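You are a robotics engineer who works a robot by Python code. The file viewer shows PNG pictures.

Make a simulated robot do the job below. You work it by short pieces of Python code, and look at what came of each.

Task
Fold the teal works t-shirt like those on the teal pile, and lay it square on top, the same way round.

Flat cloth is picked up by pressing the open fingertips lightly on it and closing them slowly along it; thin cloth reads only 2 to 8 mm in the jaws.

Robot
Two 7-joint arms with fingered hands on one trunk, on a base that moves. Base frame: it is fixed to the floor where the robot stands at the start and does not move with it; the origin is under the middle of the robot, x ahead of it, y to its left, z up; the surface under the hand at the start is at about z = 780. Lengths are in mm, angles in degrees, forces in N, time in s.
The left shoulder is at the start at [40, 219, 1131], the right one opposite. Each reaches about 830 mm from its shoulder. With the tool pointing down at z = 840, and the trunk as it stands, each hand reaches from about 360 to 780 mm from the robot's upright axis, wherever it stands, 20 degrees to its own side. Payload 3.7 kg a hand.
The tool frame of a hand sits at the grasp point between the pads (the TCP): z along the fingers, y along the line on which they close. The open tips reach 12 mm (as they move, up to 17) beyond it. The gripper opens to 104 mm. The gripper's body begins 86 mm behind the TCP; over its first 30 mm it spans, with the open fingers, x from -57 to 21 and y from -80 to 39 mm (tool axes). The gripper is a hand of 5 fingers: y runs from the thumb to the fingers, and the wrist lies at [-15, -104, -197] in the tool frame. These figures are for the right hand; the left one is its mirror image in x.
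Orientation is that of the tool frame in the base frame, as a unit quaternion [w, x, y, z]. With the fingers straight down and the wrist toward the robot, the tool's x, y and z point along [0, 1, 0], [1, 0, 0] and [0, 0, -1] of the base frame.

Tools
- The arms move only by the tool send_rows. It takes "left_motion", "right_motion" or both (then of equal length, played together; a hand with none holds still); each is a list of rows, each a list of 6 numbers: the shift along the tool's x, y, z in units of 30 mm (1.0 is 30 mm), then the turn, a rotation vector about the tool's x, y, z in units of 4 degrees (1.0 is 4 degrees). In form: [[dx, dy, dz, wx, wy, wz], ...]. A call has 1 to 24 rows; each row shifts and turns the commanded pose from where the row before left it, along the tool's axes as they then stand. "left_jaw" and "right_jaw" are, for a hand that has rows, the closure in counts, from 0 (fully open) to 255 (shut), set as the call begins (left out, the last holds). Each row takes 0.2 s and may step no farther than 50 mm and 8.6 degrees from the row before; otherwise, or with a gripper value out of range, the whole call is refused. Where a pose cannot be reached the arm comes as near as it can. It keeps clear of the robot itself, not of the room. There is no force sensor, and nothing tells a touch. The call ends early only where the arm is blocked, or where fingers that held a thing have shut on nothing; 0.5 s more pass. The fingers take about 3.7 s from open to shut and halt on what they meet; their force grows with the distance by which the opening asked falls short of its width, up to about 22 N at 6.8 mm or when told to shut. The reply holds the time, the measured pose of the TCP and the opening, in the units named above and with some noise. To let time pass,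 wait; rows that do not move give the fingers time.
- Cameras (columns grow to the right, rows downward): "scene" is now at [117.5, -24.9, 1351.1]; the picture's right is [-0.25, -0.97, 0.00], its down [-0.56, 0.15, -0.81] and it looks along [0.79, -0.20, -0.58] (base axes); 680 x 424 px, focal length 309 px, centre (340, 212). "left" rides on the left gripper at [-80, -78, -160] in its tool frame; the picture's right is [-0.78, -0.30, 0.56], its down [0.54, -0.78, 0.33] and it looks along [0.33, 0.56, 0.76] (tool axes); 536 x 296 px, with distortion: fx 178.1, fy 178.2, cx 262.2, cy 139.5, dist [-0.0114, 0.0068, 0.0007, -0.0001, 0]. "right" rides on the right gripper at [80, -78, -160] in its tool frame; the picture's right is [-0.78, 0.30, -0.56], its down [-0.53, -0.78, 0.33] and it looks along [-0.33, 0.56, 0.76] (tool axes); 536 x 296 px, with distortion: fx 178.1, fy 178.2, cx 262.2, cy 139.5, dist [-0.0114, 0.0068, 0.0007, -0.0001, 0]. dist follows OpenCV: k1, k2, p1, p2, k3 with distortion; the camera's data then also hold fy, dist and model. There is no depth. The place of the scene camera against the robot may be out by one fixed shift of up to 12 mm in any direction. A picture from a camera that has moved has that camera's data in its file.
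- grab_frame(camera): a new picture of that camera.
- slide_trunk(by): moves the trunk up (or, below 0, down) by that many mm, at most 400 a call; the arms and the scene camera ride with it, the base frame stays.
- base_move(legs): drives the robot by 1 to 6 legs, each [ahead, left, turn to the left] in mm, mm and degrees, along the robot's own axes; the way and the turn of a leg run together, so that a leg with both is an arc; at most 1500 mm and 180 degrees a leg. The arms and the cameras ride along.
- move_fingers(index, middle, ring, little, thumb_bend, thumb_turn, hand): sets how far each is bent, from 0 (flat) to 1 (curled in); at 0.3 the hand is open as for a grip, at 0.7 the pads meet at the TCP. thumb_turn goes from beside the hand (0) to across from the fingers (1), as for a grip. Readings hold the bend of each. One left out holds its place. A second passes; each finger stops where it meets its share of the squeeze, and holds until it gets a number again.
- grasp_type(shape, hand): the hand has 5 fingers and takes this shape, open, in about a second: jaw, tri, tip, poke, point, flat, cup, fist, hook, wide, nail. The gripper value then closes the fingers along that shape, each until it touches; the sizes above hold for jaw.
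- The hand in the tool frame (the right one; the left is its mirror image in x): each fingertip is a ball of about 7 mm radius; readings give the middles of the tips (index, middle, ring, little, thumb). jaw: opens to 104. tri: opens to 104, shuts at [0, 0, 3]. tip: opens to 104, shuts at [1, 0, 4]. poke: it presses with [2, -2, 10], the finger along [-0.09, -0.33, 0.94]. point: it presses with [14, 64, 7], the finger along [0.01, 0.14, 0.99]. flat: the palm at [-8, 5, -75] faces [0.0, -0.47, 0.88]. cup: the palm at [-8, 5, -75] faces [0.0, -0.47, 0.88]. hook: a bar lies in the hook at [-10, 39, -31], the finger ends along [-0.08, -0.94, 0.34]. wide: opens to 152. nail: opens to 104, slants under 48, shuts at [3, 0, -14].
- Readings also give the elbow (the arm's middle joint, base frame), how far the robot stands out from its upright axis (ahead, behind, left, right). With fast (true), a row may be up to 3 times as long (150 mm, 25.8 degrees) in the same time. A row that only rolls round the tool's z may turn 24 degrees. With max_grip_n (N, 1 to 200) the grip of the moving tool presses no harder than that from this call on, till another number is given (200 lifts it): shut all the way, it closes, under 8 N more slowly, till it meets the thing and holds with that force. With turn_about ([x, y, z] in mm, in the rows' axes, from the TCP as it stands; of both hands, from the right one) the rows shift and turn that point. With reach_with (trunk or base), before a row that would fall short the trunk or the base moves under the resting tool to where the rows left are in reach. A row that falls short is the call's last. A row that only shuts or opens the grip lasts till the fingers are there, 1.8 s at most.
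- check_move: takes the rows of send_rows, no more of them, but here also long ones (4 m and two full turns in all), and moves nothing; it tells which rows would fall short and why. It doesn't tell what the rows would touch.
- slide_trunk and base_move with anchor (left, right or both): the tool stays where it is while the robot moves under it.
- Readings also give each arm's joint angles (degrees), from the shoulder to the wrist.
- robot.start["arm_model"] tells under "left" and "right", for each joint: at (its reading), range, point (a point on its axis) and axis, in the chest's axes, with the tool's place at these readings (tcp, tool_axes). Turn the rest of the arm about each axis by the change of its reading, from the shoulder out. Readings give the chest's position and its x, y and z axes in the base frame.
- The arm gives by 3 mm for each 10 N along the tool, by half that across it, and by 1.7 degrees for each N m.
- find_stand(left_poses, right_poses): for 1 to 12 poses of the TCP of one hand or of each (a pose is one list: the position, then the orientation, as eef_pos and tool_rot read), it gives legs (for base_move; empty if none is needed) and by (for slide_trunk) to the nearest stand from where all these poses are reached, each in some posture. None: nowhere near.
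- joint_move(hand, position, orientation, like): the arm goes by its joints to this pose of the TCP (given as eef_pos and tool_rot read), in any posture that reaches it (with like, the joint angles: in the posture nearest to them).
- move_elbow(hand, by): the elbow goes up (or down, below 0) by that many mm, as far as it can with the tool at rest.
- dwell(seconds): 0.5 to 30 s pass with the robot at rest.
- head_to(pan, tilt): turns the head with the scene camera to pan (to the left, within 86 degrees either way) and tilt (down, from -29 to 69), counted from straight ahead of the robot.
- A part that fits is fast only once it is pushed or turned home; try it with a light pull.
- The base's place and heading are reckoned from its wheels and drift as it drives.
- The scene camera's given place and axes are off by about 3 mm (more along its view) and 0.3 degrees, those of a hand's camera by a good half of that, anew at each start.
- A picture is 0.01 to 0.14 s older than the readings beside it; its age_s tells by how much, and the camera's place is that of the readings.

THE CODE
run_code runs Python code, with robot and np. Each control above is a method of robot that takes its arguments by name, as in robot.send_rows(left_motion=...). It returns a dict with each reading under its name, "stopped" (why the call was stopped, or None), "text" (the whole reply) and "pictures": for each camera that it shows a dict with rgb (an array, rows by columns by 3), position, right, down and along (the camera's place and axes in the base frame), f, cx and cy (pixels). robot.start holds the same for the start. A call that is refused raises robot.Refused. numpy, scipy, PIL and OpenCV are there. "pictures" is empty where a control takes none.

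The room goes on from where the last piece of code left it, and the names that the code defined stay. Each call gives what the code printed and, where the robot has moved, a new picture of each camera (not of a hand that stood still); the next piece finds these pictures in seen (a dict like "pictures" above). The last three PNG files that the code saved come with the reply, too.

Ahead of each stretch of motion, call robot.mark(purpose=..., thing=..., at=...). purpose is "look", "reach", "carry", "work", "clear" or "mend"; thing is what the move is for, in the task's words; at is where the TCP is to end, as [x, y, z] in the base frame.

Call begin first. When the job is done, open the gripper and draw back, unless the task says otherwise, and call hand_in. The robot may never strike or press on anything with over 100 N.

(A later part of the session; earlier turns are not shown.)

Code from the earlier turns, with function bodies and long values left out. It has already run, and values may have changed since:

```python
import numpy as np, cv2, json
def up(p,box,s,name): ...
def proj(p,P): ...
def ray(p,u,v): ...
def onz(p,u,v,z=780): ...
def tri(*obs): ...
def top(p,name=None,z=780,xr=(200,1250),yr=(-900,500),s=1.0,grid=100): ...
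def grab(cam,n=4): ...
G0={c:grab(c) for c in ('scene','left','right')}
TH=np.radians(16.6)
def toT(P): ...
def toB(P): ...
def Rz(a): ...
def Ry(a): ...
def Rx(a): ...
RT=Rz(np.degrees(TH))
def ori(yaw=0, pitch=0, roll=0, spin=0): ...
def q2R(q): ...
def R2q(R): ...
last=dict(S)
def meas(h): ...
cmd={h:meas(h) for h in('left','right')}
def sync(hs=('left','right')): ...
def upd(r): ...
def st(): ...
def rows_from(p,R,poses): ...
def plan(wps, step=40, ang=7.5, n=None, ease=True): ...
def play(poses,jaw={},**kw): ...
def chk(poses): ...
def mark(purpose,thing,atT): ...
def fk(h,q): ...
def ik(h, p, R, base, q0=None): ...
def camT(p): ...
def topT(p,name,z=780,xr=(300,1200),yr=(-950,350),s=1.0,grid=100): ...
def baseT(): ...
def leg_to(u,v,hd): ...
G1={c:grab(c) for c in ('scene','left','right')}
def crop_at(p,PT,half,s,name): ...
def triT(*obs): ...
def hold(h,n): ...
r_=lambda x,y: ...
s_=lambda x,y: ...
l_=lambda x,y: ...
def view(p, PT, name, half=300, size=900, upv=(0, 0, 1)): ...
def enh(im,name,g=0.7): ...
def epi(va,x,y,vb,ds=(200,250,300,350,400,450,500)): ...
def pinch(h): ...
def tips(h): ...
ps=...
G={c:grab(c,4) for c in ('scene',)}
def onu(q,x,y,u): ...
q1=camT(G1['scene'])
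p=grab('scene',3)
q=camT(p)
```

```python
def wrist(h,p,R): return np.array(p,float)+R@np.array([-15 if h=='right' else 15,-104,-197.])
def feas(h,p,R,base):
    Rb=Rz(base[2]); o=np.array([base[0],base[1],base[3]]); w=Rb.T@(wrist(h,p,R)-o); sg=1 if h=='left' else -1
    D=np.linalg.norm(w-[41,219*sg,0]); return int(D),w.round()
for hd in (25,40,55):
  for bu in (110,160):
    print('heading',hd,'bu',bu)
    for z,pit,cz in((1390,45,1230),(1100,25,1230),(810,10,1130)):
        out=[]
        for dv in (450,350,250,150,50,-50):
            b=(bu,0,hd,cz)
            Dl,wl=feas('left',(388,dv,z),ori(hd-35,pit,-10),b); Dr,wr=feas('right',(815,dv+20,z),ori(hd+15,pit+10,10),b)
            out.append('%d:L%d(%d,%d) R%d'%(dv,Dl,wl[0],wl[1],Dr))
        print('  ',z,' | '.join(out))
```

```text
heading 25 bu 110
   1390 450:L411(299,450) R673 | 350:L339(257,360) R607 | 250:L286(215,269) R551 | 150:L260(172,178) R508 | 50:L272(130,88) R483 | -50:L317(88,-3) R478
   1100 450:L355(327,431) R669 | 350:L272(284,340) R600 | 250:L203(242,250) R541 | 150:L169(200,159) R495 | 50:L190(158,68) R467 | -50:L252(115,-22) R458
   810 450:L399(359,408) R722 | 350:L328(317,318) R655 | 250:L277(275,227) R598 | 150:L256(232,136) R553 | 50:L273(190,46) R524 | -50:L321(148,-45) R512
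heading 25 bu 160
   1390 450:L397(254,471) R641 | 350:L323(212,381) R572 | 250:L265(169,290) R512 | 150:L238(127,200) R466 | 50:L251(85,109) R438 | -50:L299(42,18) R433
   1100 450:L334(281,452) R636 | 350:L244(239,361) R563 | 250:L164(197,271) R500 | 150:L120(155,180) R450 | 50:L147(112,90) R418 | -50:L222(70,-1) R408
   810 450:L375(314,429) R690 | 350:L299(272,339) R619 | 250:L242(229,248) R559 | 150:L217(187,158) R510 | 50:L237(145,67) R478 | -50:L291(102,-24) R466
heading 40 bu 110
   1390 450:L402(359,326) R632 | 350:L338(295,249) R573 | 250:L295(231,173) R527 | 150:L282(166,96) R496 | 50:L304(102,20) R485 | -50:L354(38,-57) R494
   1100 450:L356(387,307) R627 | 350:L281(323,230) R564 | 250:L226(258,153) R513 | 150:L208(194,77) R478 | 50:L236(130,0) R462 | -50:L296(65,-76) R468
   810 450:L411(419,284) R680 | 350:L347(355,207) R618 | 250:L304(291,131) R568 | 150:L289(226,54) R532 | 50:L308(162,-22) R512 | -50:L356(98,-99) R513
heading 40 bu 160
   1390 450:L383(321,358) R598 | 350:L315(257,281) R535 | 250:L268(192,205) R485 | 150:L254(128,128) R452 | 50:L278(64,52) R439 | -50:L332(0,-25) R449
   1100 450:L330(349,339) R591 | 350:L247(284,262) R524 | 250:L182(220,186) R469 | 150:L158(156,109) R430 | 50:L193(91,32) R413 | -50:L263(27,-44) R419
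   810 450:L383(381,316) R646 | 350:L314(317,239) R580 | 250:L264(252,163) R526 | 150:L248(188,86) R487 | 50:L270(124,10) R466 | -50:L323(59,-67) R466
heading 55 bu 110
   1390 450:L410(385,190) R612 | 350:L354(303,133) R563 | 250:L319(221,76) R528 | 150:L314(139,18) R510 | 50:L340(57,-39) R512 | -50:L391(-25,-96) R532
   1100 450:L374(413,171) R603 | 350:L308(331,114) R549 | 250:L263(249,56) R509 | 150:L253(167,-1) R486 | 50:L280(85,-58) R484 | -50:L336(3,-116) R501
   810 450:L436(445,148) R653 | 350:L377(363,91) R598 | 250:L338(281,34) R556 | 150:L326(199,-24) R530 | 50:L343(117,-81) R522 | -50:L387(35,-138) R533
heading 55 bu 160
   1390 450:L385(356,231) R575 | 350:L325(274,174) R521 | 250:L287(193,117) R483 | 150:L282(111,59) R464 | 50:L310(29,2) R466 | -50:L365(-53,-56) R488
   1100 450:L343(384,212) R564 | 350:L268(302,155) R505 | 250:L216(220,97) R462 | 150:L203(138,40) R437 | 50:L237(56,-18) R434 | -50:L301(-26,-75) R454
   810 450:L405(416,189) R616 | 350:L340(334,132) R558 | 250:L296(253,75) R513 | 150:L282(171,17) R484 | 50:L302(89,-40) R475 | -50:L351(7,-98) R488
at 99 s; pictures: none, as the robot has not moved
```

```python
def rebase(p,R,bfrom,bto):
    Rm=Rz(bto[2]-bfrom[2]); return Rm@(np.array(p,float)-[bfrom[0],bfrom[1],0])+[bto[0],bto[1],0], Rm@R
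def drive(u,v,hd,anchor=None):
    b0=baseT(); kw={} if anchor is None else dict(anchor=anchor)
    r=upd(robot.base_move(legs=[leg_to(u,v,hd)],**kw))
    if r['stopped']: print('STOPPED',r['stopped'])
    sync(); return r
Bt=(150,-320,55); b0=baseT()
wl=rebase((388,50,1490),ori(32,42,-10),Bt,b0); wr=rebase((816,50,1465),ori(78,52,10),Bt,b0)
ps=plan({'left':[wl],'right':[wr]},step=25,ang=4)
# keep the span while the pair turns
for i,(a,b) in enumerate(zip(ps['left'],ps['right'])):
    c=(a[0]+b[0])/2; d=a[0]-b[0]; d=d/np.linalg.norm(d)*427/2; ps['left'][i]=(c+d,a[1]); ps['right'][i]=(c-d,b[1])
print(wl[0],wr[0],len(ps['left']),chk(ps)[:60])
mark('carry','teal works t-shirt',(816,50,1465))
play(ps); upd(robot.head_to(pan=-8,tilt=45)); st(); print(pinch('left'),pinch('right'))
drive(*Bt); st(); print(pinch('left'),pinch('right'))
```

```text
[ 489.2 -225.4 1490. ] [ 734.7 -576.  1465. ] 10 right hand would fall short: row 5, 6, 7, 8, 9, 10 (row 5: j
left T [ 524.  -119.8 1489.4] cmd-meas [ -34.3 -106.3    0.5] ang 5.1 gap 0.0 elbow [ 317.6  179.8 1320.1] q [108.  42. -43. 104.  69. -76.  44.]
right T [ 647.2 -521.9 1473. ] cmd-meas [ 87.1 -53.4  -7.9] ang 4.9 gap 0.0 elbow [ 283.4 -705.4 1289.9] q [ 104.   53.  -51.   78.  -92.   53. -172.]
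base T [  49.6 -242.7] hd 0.0 chest z 1230.2 t 102.2 stopped None
(array([12.3, 12.9, 26.7]), 8.7) (array([15.3, 16.5, 29.7]), 12.3)
left T [ 319.1  135.6 1490. ] cmd-meas [0. 0. 0.] ang 0.0 gap 0.0 elbow [ -43.8  136.3 1320.2] q [108.  42. -42. 104.  69. -76.  44.]
right T [ 721.2   10.  1474. ] cmd-meas [0. 0. 0.] ang 0.0 gap 0.0 elbow [ 667.5 -393.3 1290.1] q [ 104.   53.  -51.   78.  -92.   53. -172.]
base T [ 151.9 -324.9] hd 55.7 chest z 1230.2 t 105.1 stopped None
(array([12.3, 12.9, 26.7]), 8.7) (array([15.3, 16.5, 29.7]), 12.3)
at 105 s; pictures: scene, right, left
```

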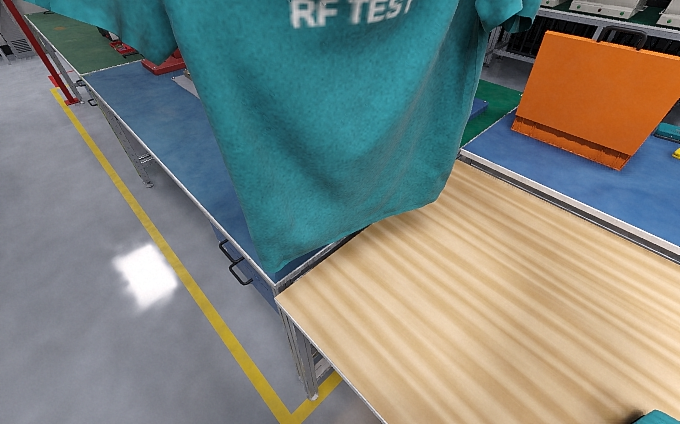

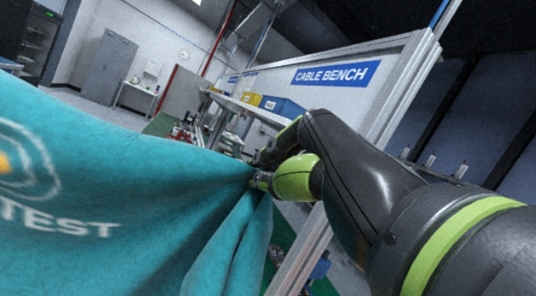

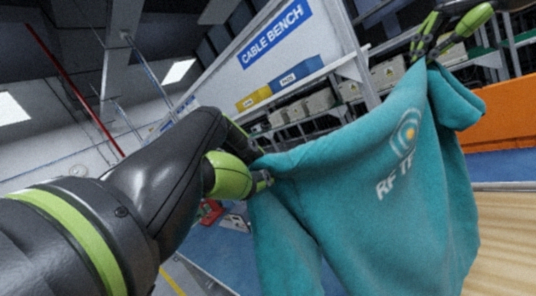

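```python
_play=play
def play(poses,jaw={},force=False,**kw):
    t=chk(poses)
    if not t.startswith('every row is in reach') and not force: raise RuntimeError('not in reach: '+t[:600])
    r=_play(poses,jaw,**kw)
    for h in poses:
        e=np.linalg.norm(meas(h)[0]-cmd[h][0])
        if e>14: sync(poses.keys()); raise RuntimeError('fell short %s %.0f: %s'%(h,e,r['text'][:400]))
    return r
def curB(): return (*baseT(),last['chest position'][2])
for y,p_,r_ in [(78,52,10),(65,45,0),(65,35,0),(65,45,-15),(55,45,0),(55,35,-10),(70,30,-15),(45,45,0)]:
    print(y,p_,r_,[ (ik('right',P,ori(y,p_,r_),curB())[0].round(),ik('right',P,ori(y,p_,r_),curB())[1]) for P in [(816,70,1400)]], chk(plan({'right':[((816,70,1400),ori(y,p_,r_))]}))[:40])
```

```text
78 52 10 [(array([ 107.,   55.,  -80.,   72.,  -90.,   25., -169.]), 47.9)] right hand would fall short: row 1, 2, 3
65 45 0 [(array([ 102.,   46.,  -60.,   67., -113.,   47., -169.]), 0.0)] every row is in reach
right fingertips a
65 35 0 [(array([ 122.,   43.,  -95.,   58.,  -90.,   45., -169.]), 6.4)] right hand would fall short: row 5 (row 
65 45 -15 [(array([ 102.,   44.,  -63.,   74., -134.,   53., -157.]), 0.0)] every row is in reach
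right fingertips a
55 45 0 [(array([ 102.,   45.,  -61.,   72., -130.,   53., -152.]), 0.0)] every row is in reach
right fingertips a
55 35 -10 [(array([ 110.,   38.,  -70.,   63., -129.,   64., -156.]), 0.0)] every row is in reach
right fingertips a
70 30 -15 [(array([ 131.,   38., -112.,   58.,  -90.,   45., -169.]), 7.5)] right hand would fall short: row 4 (row 
45 45 0 [(array([ 104.,   43.,  -67.,   74., -142.,   60., -138.]), 0.0)] every row is in reach
right fingertips a
at 107 s; pictures: scene
```

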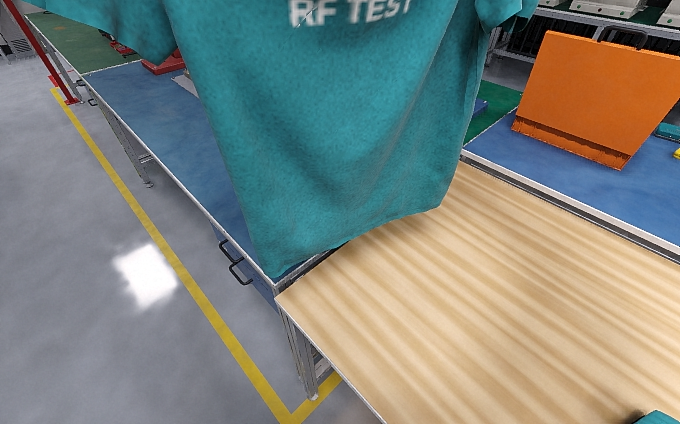

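```python
def pair(wl,wr,span=427,**kw):
    ps=plan({'left':wl,'right':wr},**kw)
    if span:
      for i,(a,b) in enumerate(zip(ps['left'],ps['right'])):
        c=(a[0]+b[0])/2; d=a[0]-b[0]; L=np.linalg.norm(d); d=d/L*min(L,span)/2; ps['left'][i]=(c+d,a[1]); ps['right'][i]=(c-d,b[1])
    return ps
ps=pair([((388,75,1440),ori(35,42,-10))],[((815,75,1415),ori(58,46,-8))],span=430,step=16,ang=3)
mark('carry','teal works t-shirt',(815,75,1415))
play(ps); st(); print(pinch('left'),pinch('right'))
G={c:grab(c,3) for c in ('scene','left','right')}
q=camT(G['scene'])
up(G['scene'],(180,120,520,340),3,'a.png')
vl=view(G['left'],(600,90,900),'b.png',half=350)
```

```text
left T [ 387.4   75.8 1439.5] cmd-meas [ 0.6 -0.8  0.5] ang 0.2 gap 0.0 elbow [  11.4  136.4 1325.9] q [107.  32. -49. 111.  60. -81.  56.]
right T [ 815.5   76.4 1414.6] cmd-meas [-0.5 -1.4  0.4] ang 0.2 gap 0.0 elbow [ 655.3 -336.2 1304.1] q [ 106.   43.  -66.   71. -134.   54. -151.]
base T [ 151.9 -324.8] hd 55.7 chest z 1230.0 t 110.8 stopped None
(array([12.3, 12.9, 26.7]), 8.7) (array([15.3, 16.5, 29.7]), 12.3)
at 111 s; pictures: scene, right, left, a.png, b.png
```

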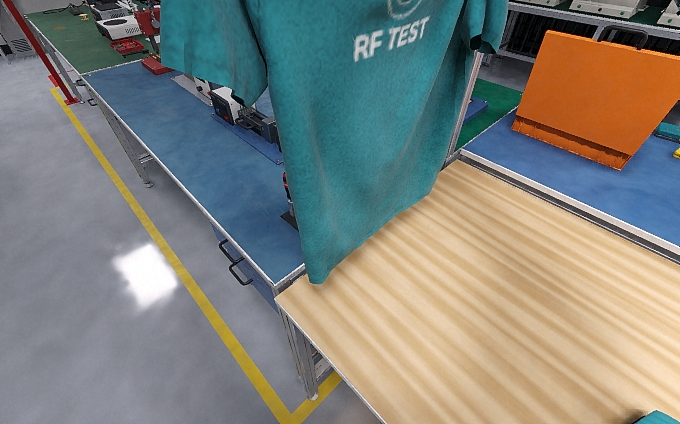

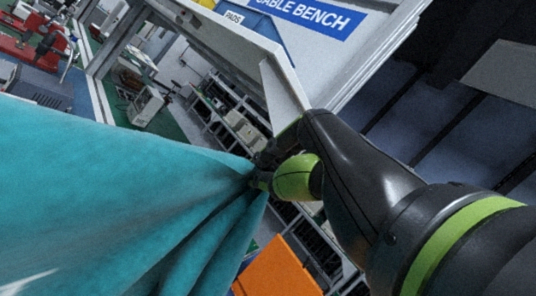

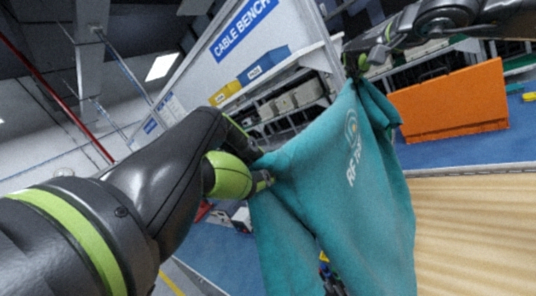

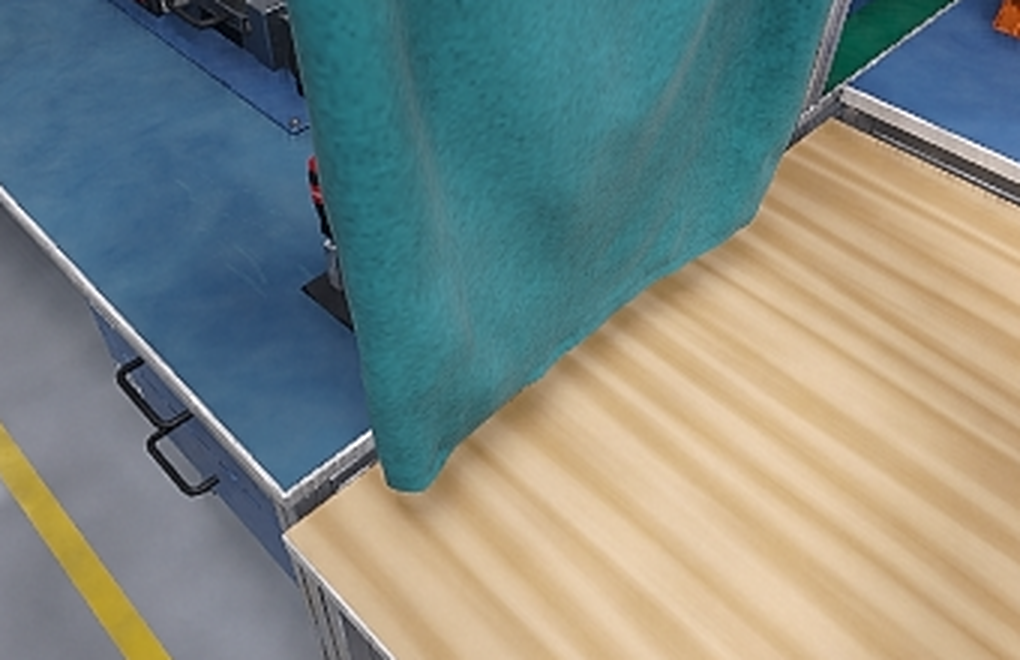

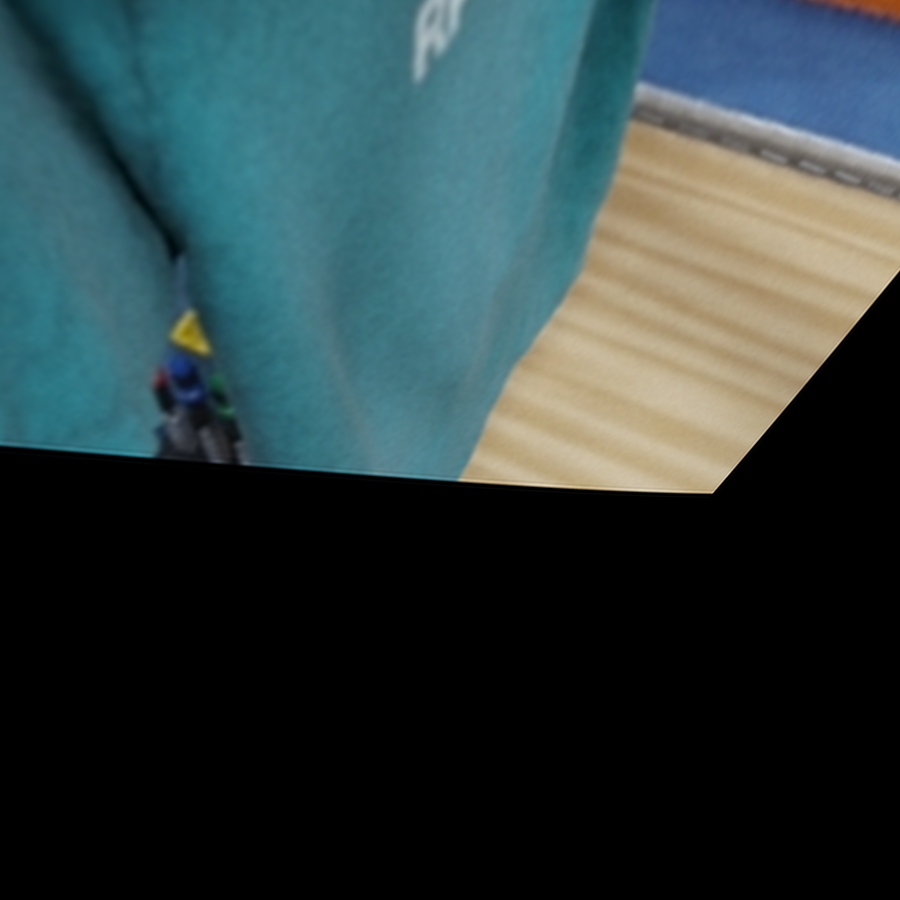

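```python
print('far corner',tri((q,180+752/3,120+218/3),(vl,583,272)))
for z in (800,820,840,860): print(z,onz(q,180+410/3,120+490/3,z),onz(q,180+600/3,120+328/3,z),onz(q,180+752/3,120+218/3,z))
print('table corners',onz(q,180+287/3,120+537/3),onz(q,180+835/3,120+118/3), onz(q,385,420))
```

```text
far corner (array([844.4,  69.5, 865.7]), [0.7, 0.7])
800 [452.1  92.2 800. ] [688.5 107.3 800. ] [916.5 104.8 800. ]
820 [445.1  81.9 820. ] [674.   96.5 820. ] [894.8  94.  820. ]
840 [438.   71.5 840. ] [659.5  85.6 840. ] [873.1  83.2 840. ]
860 [430.9  61.1 860. ] [645.   74.8 860. ] [851.4  72.5 860. ]
table corners [361.7 134.4 780. ] [1160.9  157.1  780. ] [ 372.  -197.7  780. ]
at 111 s; pictures: none, as the robot has not moved
```

```python
OFF=np.zeros(3)
def toT(P): return (np.asarray(P,float))@RT+OFF
def toB(P): return (np.asarray(P,float)-OFF)@RT.T
def camT(p):
    q=dict(p)
    for k in('right','down','along'): q[k]=RT.T@np.asarray(p[k])
    q['position']=toT(p['position']); return q
def reframe(dth,seenT,trueT):
    # the table is seen turned by dth (deg) in the present frame; the point seenT is truly trueT
    global TH,RT,OFF
    pb=toB([seenT[0],seenT[1],0]); cb={h:(toB(cmd[h][0]),RT@cmd[h][1]) for h in cmd}
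    TH+=np.radians(dth); RT=Rz(np.degrees(TH)); OFF=np.array([trueT[0],trueT[1],0])-pb@RT
    for h in cmd: cmd[h]=(toT(cb[h][0]),RT.T@cb[h][1])
reframe(1.7,(361.7,134.4),(369,137)); st()
oL=lambda p:ori(33,p,-10); oR=lambda p:ori(56,p,-8)
ps=pair([((388,118,1400),oL(42)),((388,108,1370),oL(42)),((388,-70,1170),oL(30))],
        [((816,118,1358),oR(47)),((816,112,1332),oR(47)),((816,-55,1145),oR(32))],span=432,step=22,ang=3)
print(len(ps['left']))
mark('work','teal works t-shirt',(816,-55,1145))
play(ps); st(); print(pinch('left'),pinch('right'))
```

```text
left T [ 392.9   77.6 1439.5] cmd-meas [ 0.6 -0.8  0.5] ang 0.2 gap 0.0 elbow [  18.9  149.4 1325.9] q [107.  32. -49. 111.  60. -81.  56.]
right T [ 820.9   65.6 1414.6] cmd-meas [-0.6 -1.4  0.4] ang 0.2 gap 0.0 elbow [ 648.5 -342.1 1304.1] q [ 106.   43.  -66.   71. -134.   54. -151.]
base T [ 145.7 -315.8] hd 54.0 chest z 1230.0 t 110.8 stopped None
19
Traceback (most recent call last):
  File "code48", line 21, in <module>
    play(ps); st(); print(pinch('left'),pinch('right'))
    ~~~~^^^^
  File "code45", line 5, in play
    if not t.startswith('every row is in reach') and not force: raise RuntimeError('not in reach: '+t[:600])
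                                                                ^^^^^^^^^^^^^^^^^^^^^^^^^^^^^^^^^^^^^^^^^^^^
RuntimeError: not in reach: left hand would fall short: row 17, 18 (row 17: joint 4 at its end (1 is at the shoulder); short by 11.0 mm and 0.0 degrees; the last pose is in reach with the trunk moved by -50.0 mm; with reach_with the robot looks for a place from which the rows are in reach)
left fingertips at the last pose, as now bent (base frame): [[399.0, 41.0, 1169.0], [386.0, 52.0, 1165.0], [371.0, 60.0, 1164.0], [355.0, 69.0, 1174.0], [389.0, 40.0, 1163.0]]
right fingertips at the last pose, as now bent (base frame): [[788.0, 202.0, 1143.0], [806.0, 195.0, 1145.0], [820.0, 182.0, 1147.0], [830.0, 173.0, 1161.0], [79
at 111 s; pictures: scene
```

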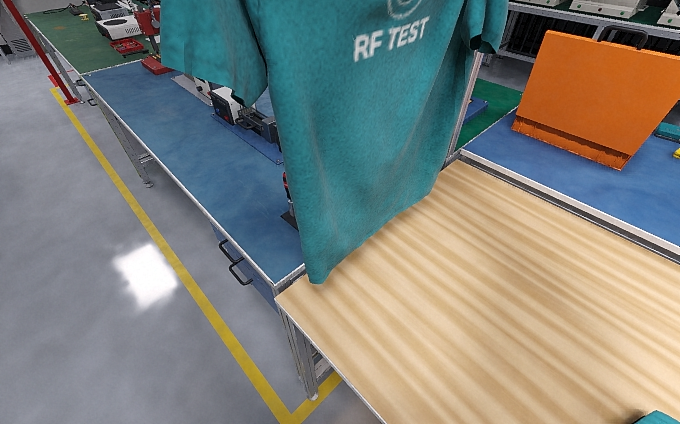

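```python
ps=pair([((388,118,1400),oL(40)),((388,108,1370),oL(36)),((388,-55,1185),oL(12))],
        [((816,118,1358),oR(47)),((816,112,1332),oR(47)),((816,-42,1158),oR(32))],span=432,step=22,ang=3)
mark('work','teal works t-shirt',(816,-42,1158))
play(ps); st(); print(pinch('left'),pinch('right'))
```

```text
left T [ 387.1  -54.4 1184.7] cmd-meas [ 0.9 -0.6  0.3] ang 0.6 gap 0.0 elbow [  94.9  146.5 1261. ] q [ 94.  20. -64. 133.  61. -98.  87.]
right T [ 816.3  -41.1 1157.2] cmd-meas [-0.3 -0.9  0.8] ang 0.2 gap 0.0 elbow [ 655.9 -481.4 1217.1] q [  80.   70.  -71.  103. -141.   48. -134.]
base T [ 145.7 -315.8] hd 54.1 chest z 1230.8 t 115.4 stopped None
(array([13. , 13.8, 26.6]), 9.8) (array([15.3, 16.5, 29.7]), 12.3)
at 115 s; pictures: scene, right, left
```

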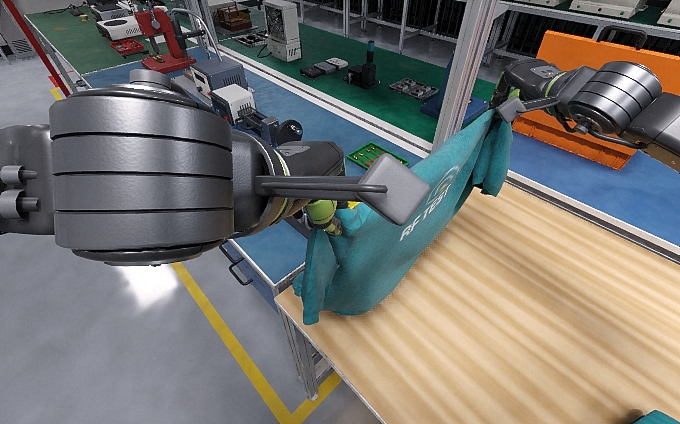

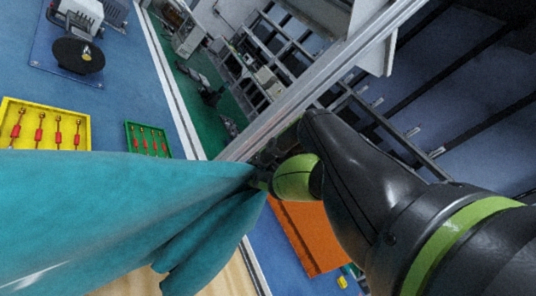

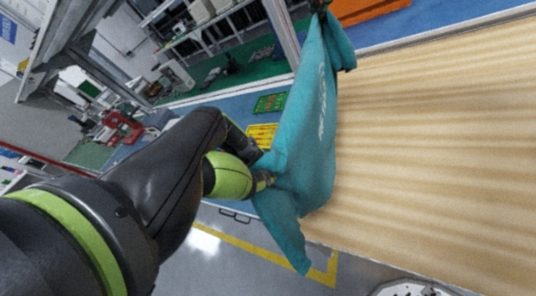

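```python
b=baseT()
mark('work','teal works t-shirt',(816,-205,1050))
drive(b[0],b[1]-165,b[2])
upd(robot.slide_trunk(by=-110)); sync(); st(); print(pinch('left'),pinch('right'))
```

```text
left T [ 388.2 -222.2 1076.2] cmd-meas [0. 0. 0.] ang 0.0 gap 0.0 elbow [  95.9  -22.3 1152. ] q [ 94.  20. -64. 133.  61. -98.  87.]
right T [ 817.5 -206.4 1048.2] cmd-meas [0. 0. 0.] ang 0.0 gap 0.0 elbow [ 659.1 -646.8 1106.9] q [  80.   70.  -71.  103. -141.   48. -134.]
base T [ 147.4 -484.8] hd 54.3 chest z 1121.4 t 119.5 stopped None
(array([13. , 13.8, 26.6]), 9.8) (array([15.3, 16.5, 29.7]), 12.3)
at 120 s; pictures: scene, right, left
```

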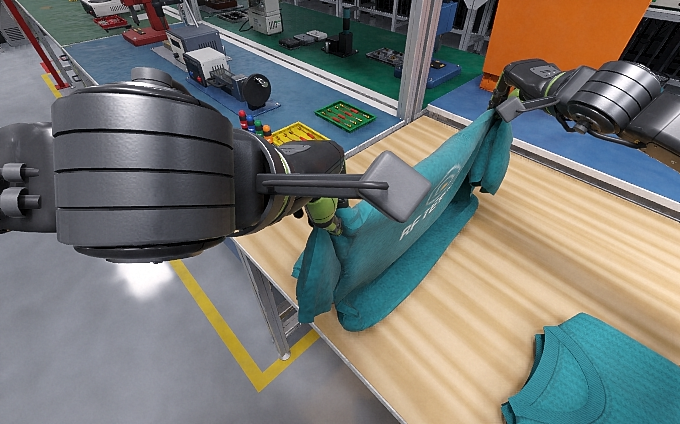

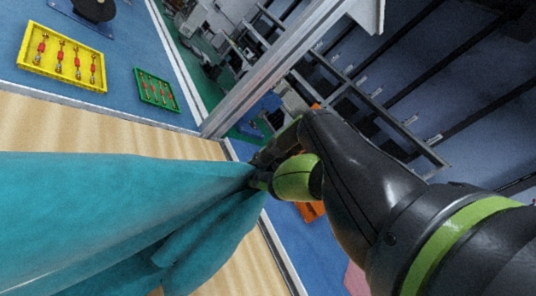

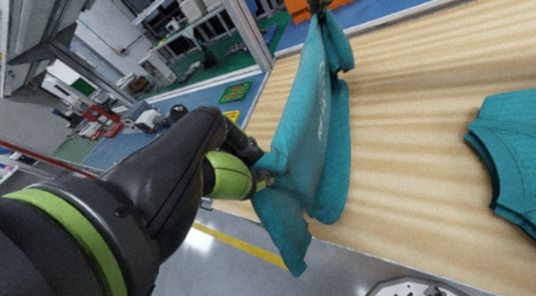

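```python
G={c:grab(c,3) for c in ('scene','left','right')}
topT(G['scene'],'a.png',xr=(250,1200),yr=(-800,350)); topT(G['left'],'b.png',xr=(250,1200),yr=(-800,350))
up(G['scene'],(240,130,540,350),4,'c.png')
```

```text
at 120 s; pictures: a.png, b.png, c.png
```

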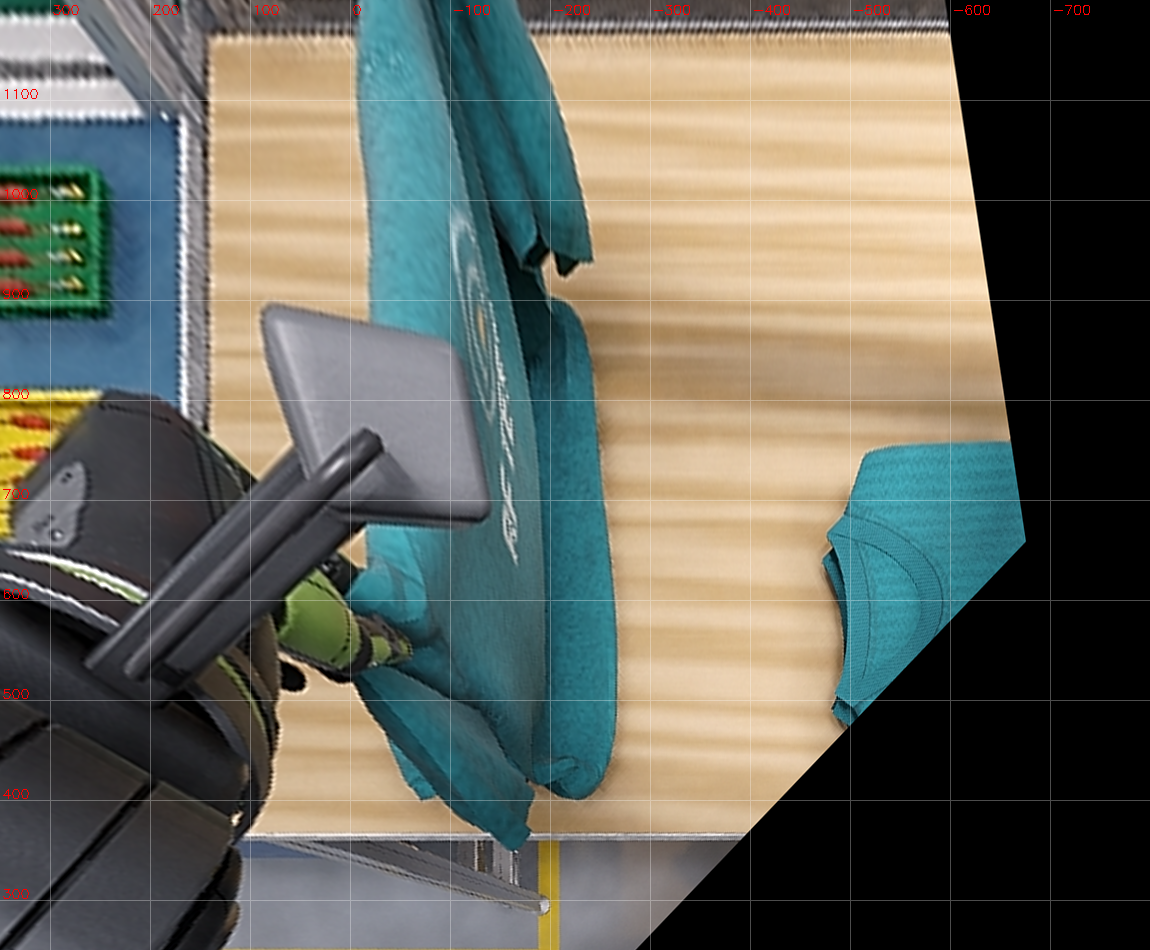

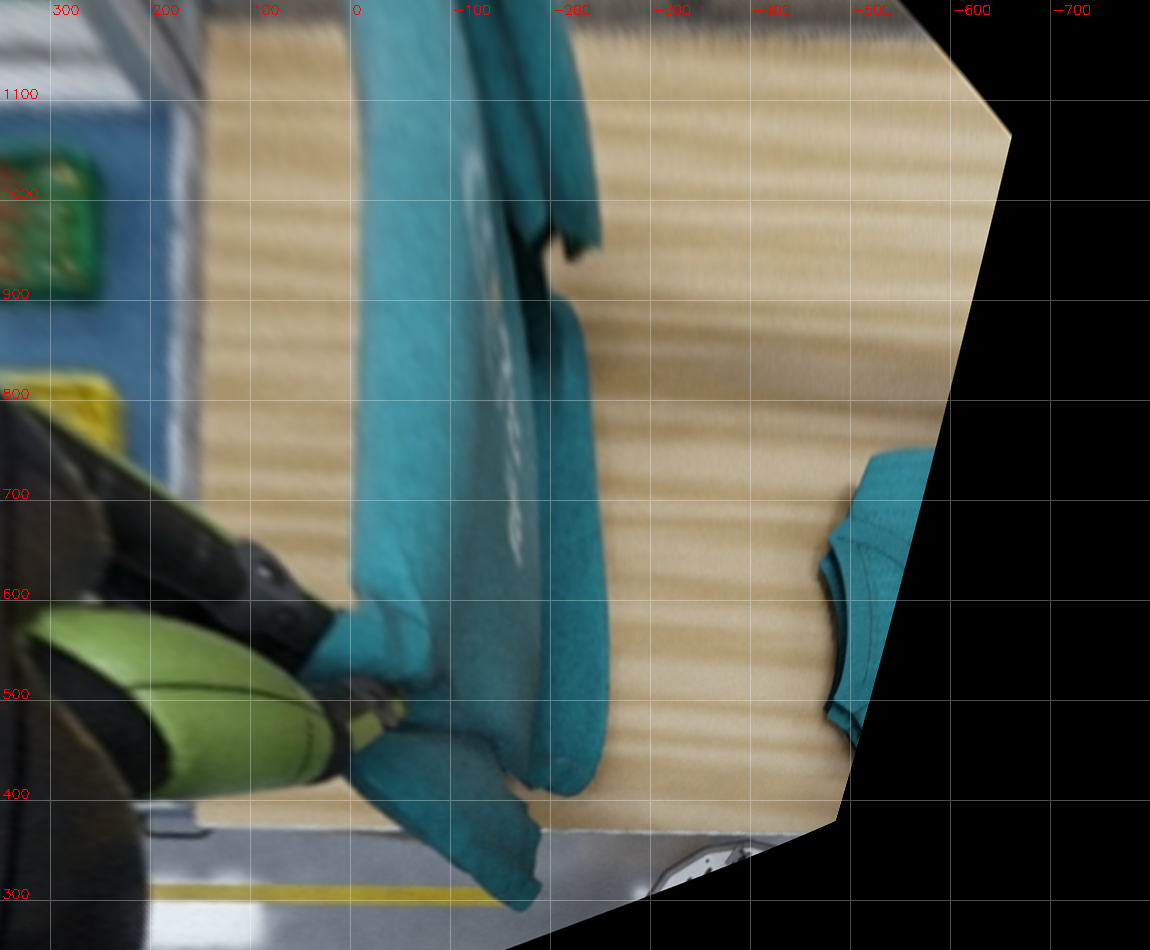

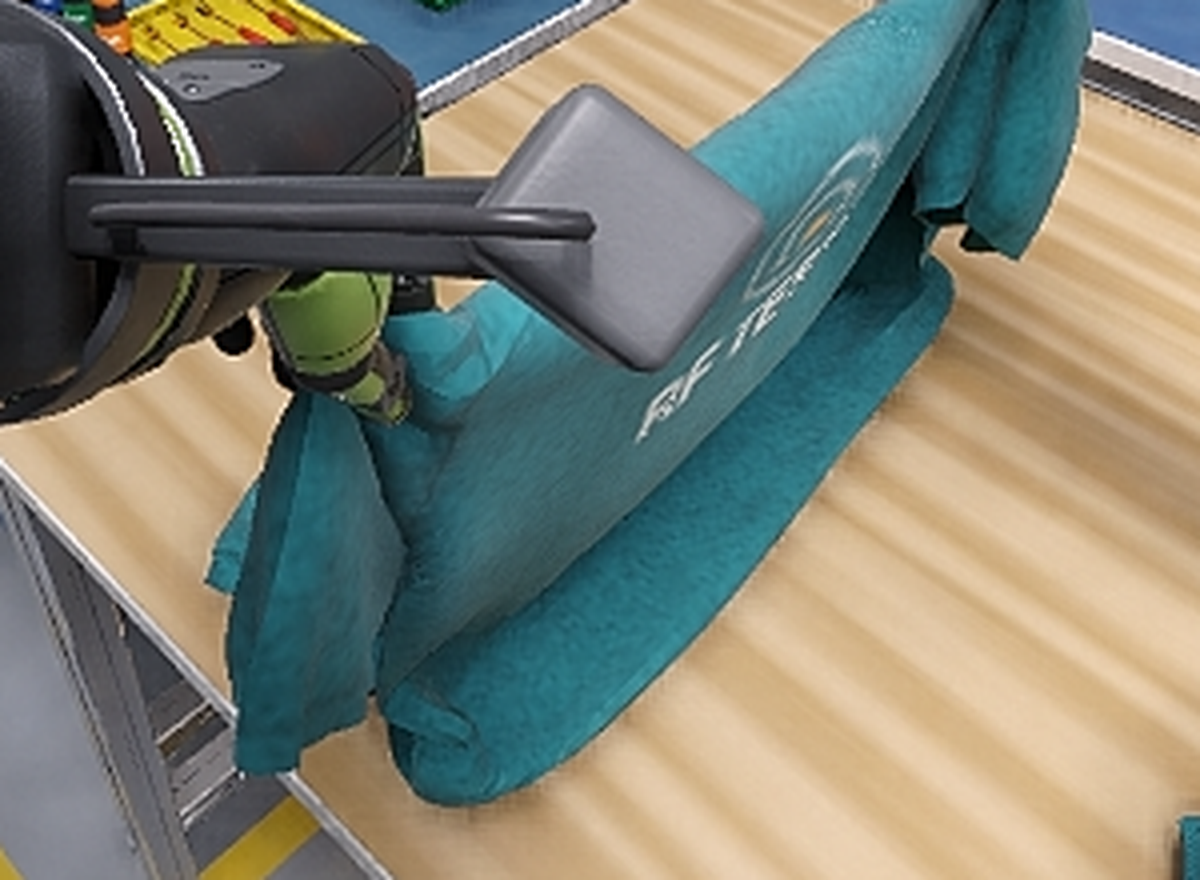

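```python
mark('mend','teal works t-shirt',(816,115,1395))
upd(robot.slide_trunk(by=105)); sync()
ps=pair([((388,-170,1340),oL(28)),((388,-60,1435),oL(40))],[((816,-165,1305),oR(40)),((816,-60,1395),oR(47))],span=432,step=30,ang=4)
play(ps)
b=baseT(); drive(b[0],b[1]+172,b[2]); st(); print(pinch('left'),pinch('right'))
```

```text
left T [ 386.3  118.1 1434.8] cmd-meas [0. 0. 0.] ang 0.0 gap 0.0 elbow [  14.6  158.1 1307.8] q [104.  33. -46. 106.  63. -80.  49.]
right T [ 813.1  120.7 1395.3] cmd-meas [0. 0. 0.] ang 0.0 gap 0.0 elbow [ 642.7 -299.1 1293.1] q [ 103.   37.  -65.   67. -141.   52. -147.]
base T [ 149.6 -306.7] hd 54.5 chest z 1225.1 t 127.7 stopped None
(array([12.5, 12.4, 26.6]), 8.4) (array([15.6, 16.2, 29.2]), 12.3)
at 128 s; pictures: scene, right, left
```

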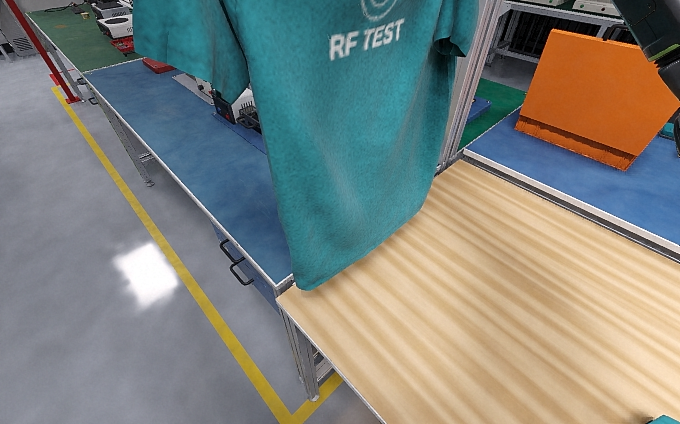

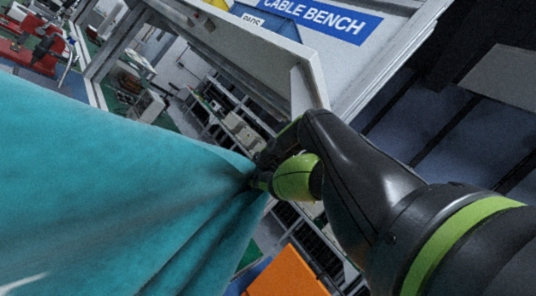

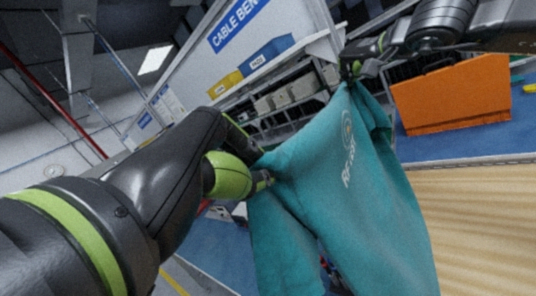

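```python
ps=pair([((388,112,1385),oL(38)),((388,78,1325),oL(32)),((388,-15,1160),oL(12))],
        [((816,114,1345),oR(46)),((816,84,1288),oR(43)),((816,-5,1128),oR(32))],span=432,step=20,ang=3)
mark('work','teal works t-shirt',(816,-5,1128))
play(ps); st(); print(pinch('left'),pinch('right'))
G={c:grab(c,3) for c in ('scene','left','right')}
topT(G['scene'],'a.png',xr=(250,1200),yr=(-500,350)); topT(G['left'],'b.png',xr=(250,1200),yr=(-500,350))
```

```text
left T [ 389.4  -16.3 1161. ] cmd-meas [-1.4  1.3 -1. ] ang 0.4 gap 0.0 elbow [  72.   160.3 1218.7] q [ 87.  24. -63. 133.  57. -95.  80.]
right T [ 817.2   -7.4 1127.9] cmd-meas [-1.2  2.4  0.1] ang 0.3 gap 0.0 elbow [ 663.2 -451.1 1198.1] q [  76.   66.  -70.  101. -146.   48. -131.]
base T [ 149.6 -306.8] hd 54.5 chest z 1225.0 t 131.8 stopped None
(array([13.2, 13.2, 26.6]), 9.4) (array([16.3, 16.6, 29.3]), 13.1)
at 133 s; pictures: scene, right, left, a.png, b.png
```

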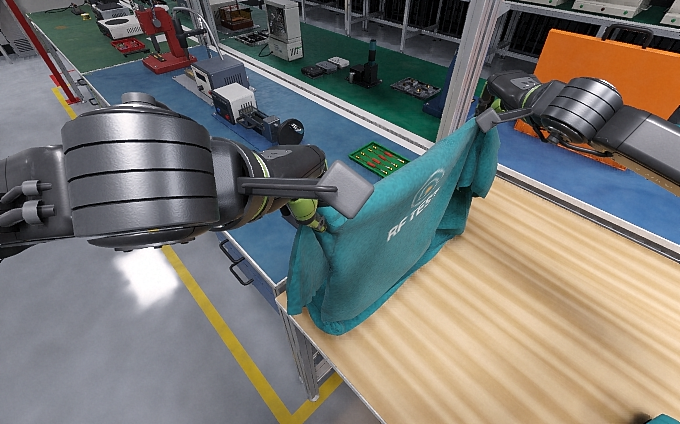

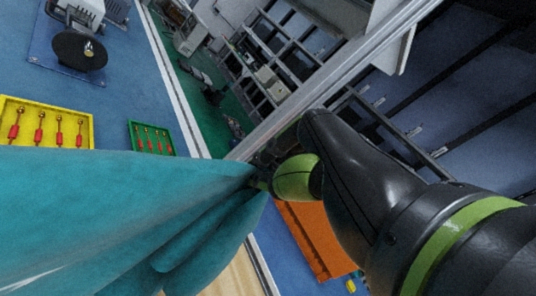

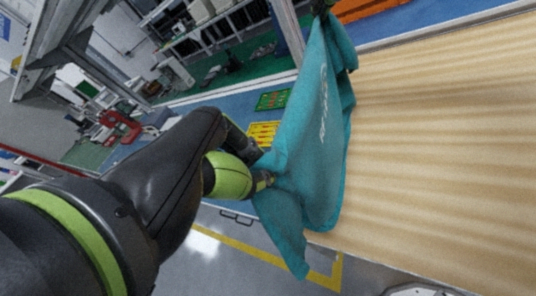

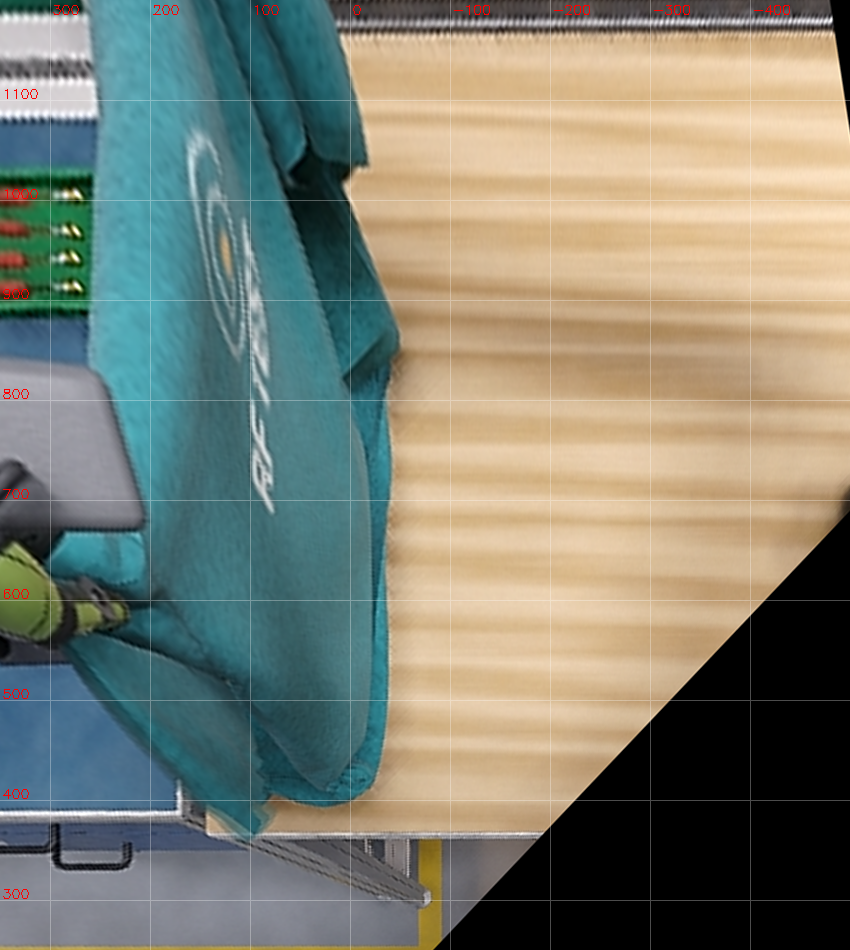

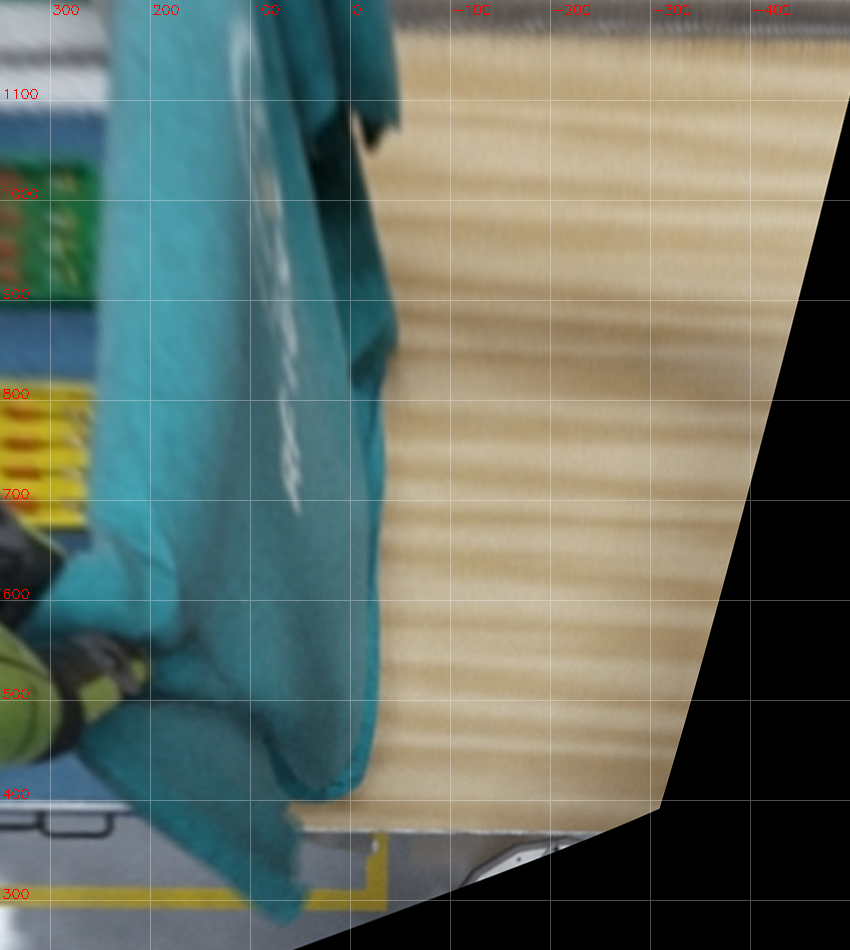

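```python
mark('work','teal works t-shirt',(816,-220,1025))
upd(robot.slide_trunk(by=-100)); sync()
b=baseT(); drive(b[0],b[1]-205,b[2]); st(); print(pinch('left'),pinch('right'))
G={c:grab(c,3) for c in ('scene','left','right')}
topT(G['scene'],'a.png',xr=(250,1200),yr=(-600,350))
```

```text
left T [ 388.2 -224.6 1060.8] cmd-meas [0. 0. 0.] ang 0.0 gap 0.0 elbow [  70.7  -46.9 1118. ] q [ 87.  24. -63. 133.  57. -95.  80.]
right T [ 815.4 -215.8 1028.1] cmd-meas [0. 0. 0.] ang 0.0 gap 0.0 elbow [ 662.  -658.5 1099. ] q [  77.   66.  -70.  100. -146.   48. -131.]
base T [ 145.5 -513.6] hd 54.4 chest z 1124.9 t 136.8 stopped None
(array([13.2, 13.2, 26.6]), 9.4) (array([16.3, 16.6, 29.3]), 13.1)
at 137 s; pictures: scene, right, left, a.png
```

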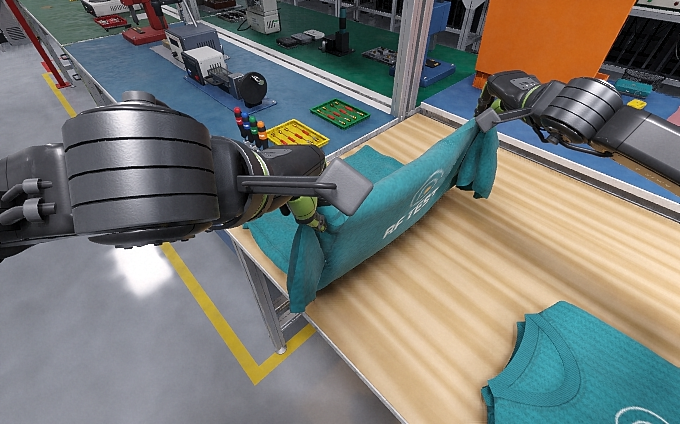

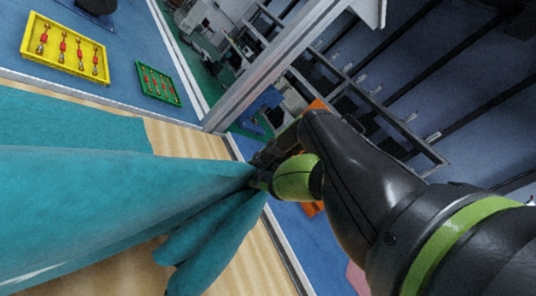

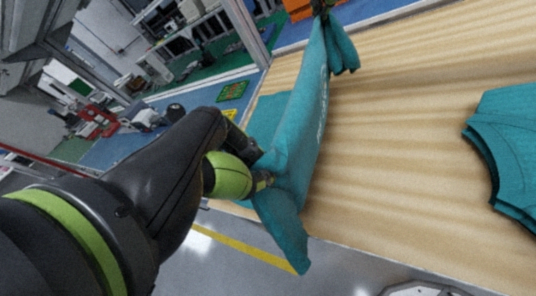

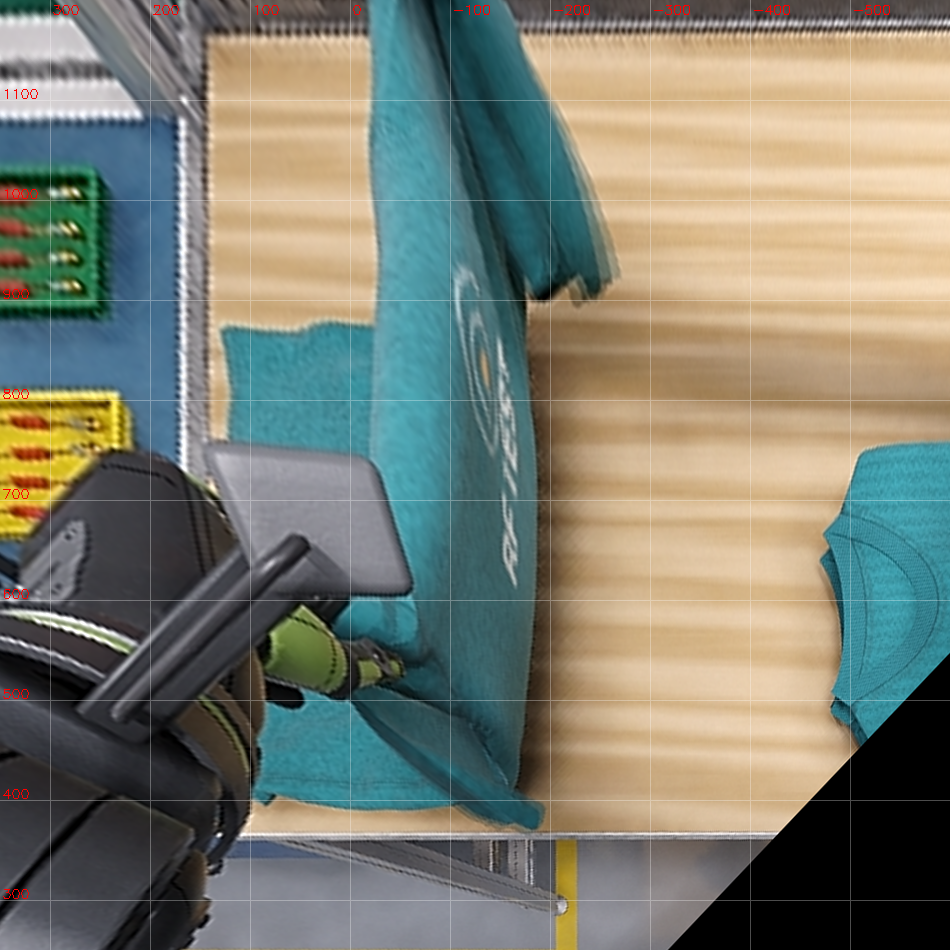

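```python
ps=pair([((388,-215,925),oL(10))],[((816,-205,900),oR(22))],span=432,step=26,ang=3)
mark('work','teal works t-shirt',(816,-390,900))
play(ps)
b=baseT(); drive(b[0],b[1]-178,b[2]); st(); print(pinch('left'),pinch('right'))
G={c:grab(c,3) for c in ('scene','left','right')}
topT(G['scene'],'a.png',xr=(250,1200),yr=(-700,350))
```

```text
left T [ 389.7 -393.1  925.4] cmd-meas [0. 0. 0.] ang 0.0 gap 0.0 elbow [  35.7 -233.1 1033. ] q [ 70.  30. -78. 134.  35. -84.  79.]
right T [ 817.  -381.6  899.8] cmd-meas [0. 0. 0.] ang 0.0 gap 0.0 elbow [ 663.2 -807.1 1066.1] q [  68.   60.  -75.   91. -148.   43. -131.]
base T [ 147.6 -692.3] hd 54.5 chest z 1125.4 t 141.5 stopped None
(array([13.2, 13.2, 26.6]), 9.4) (array([16.3, 16.6, 29.3]), 13.1)
at 142 s; pictures: scene, right, left, a.png
```

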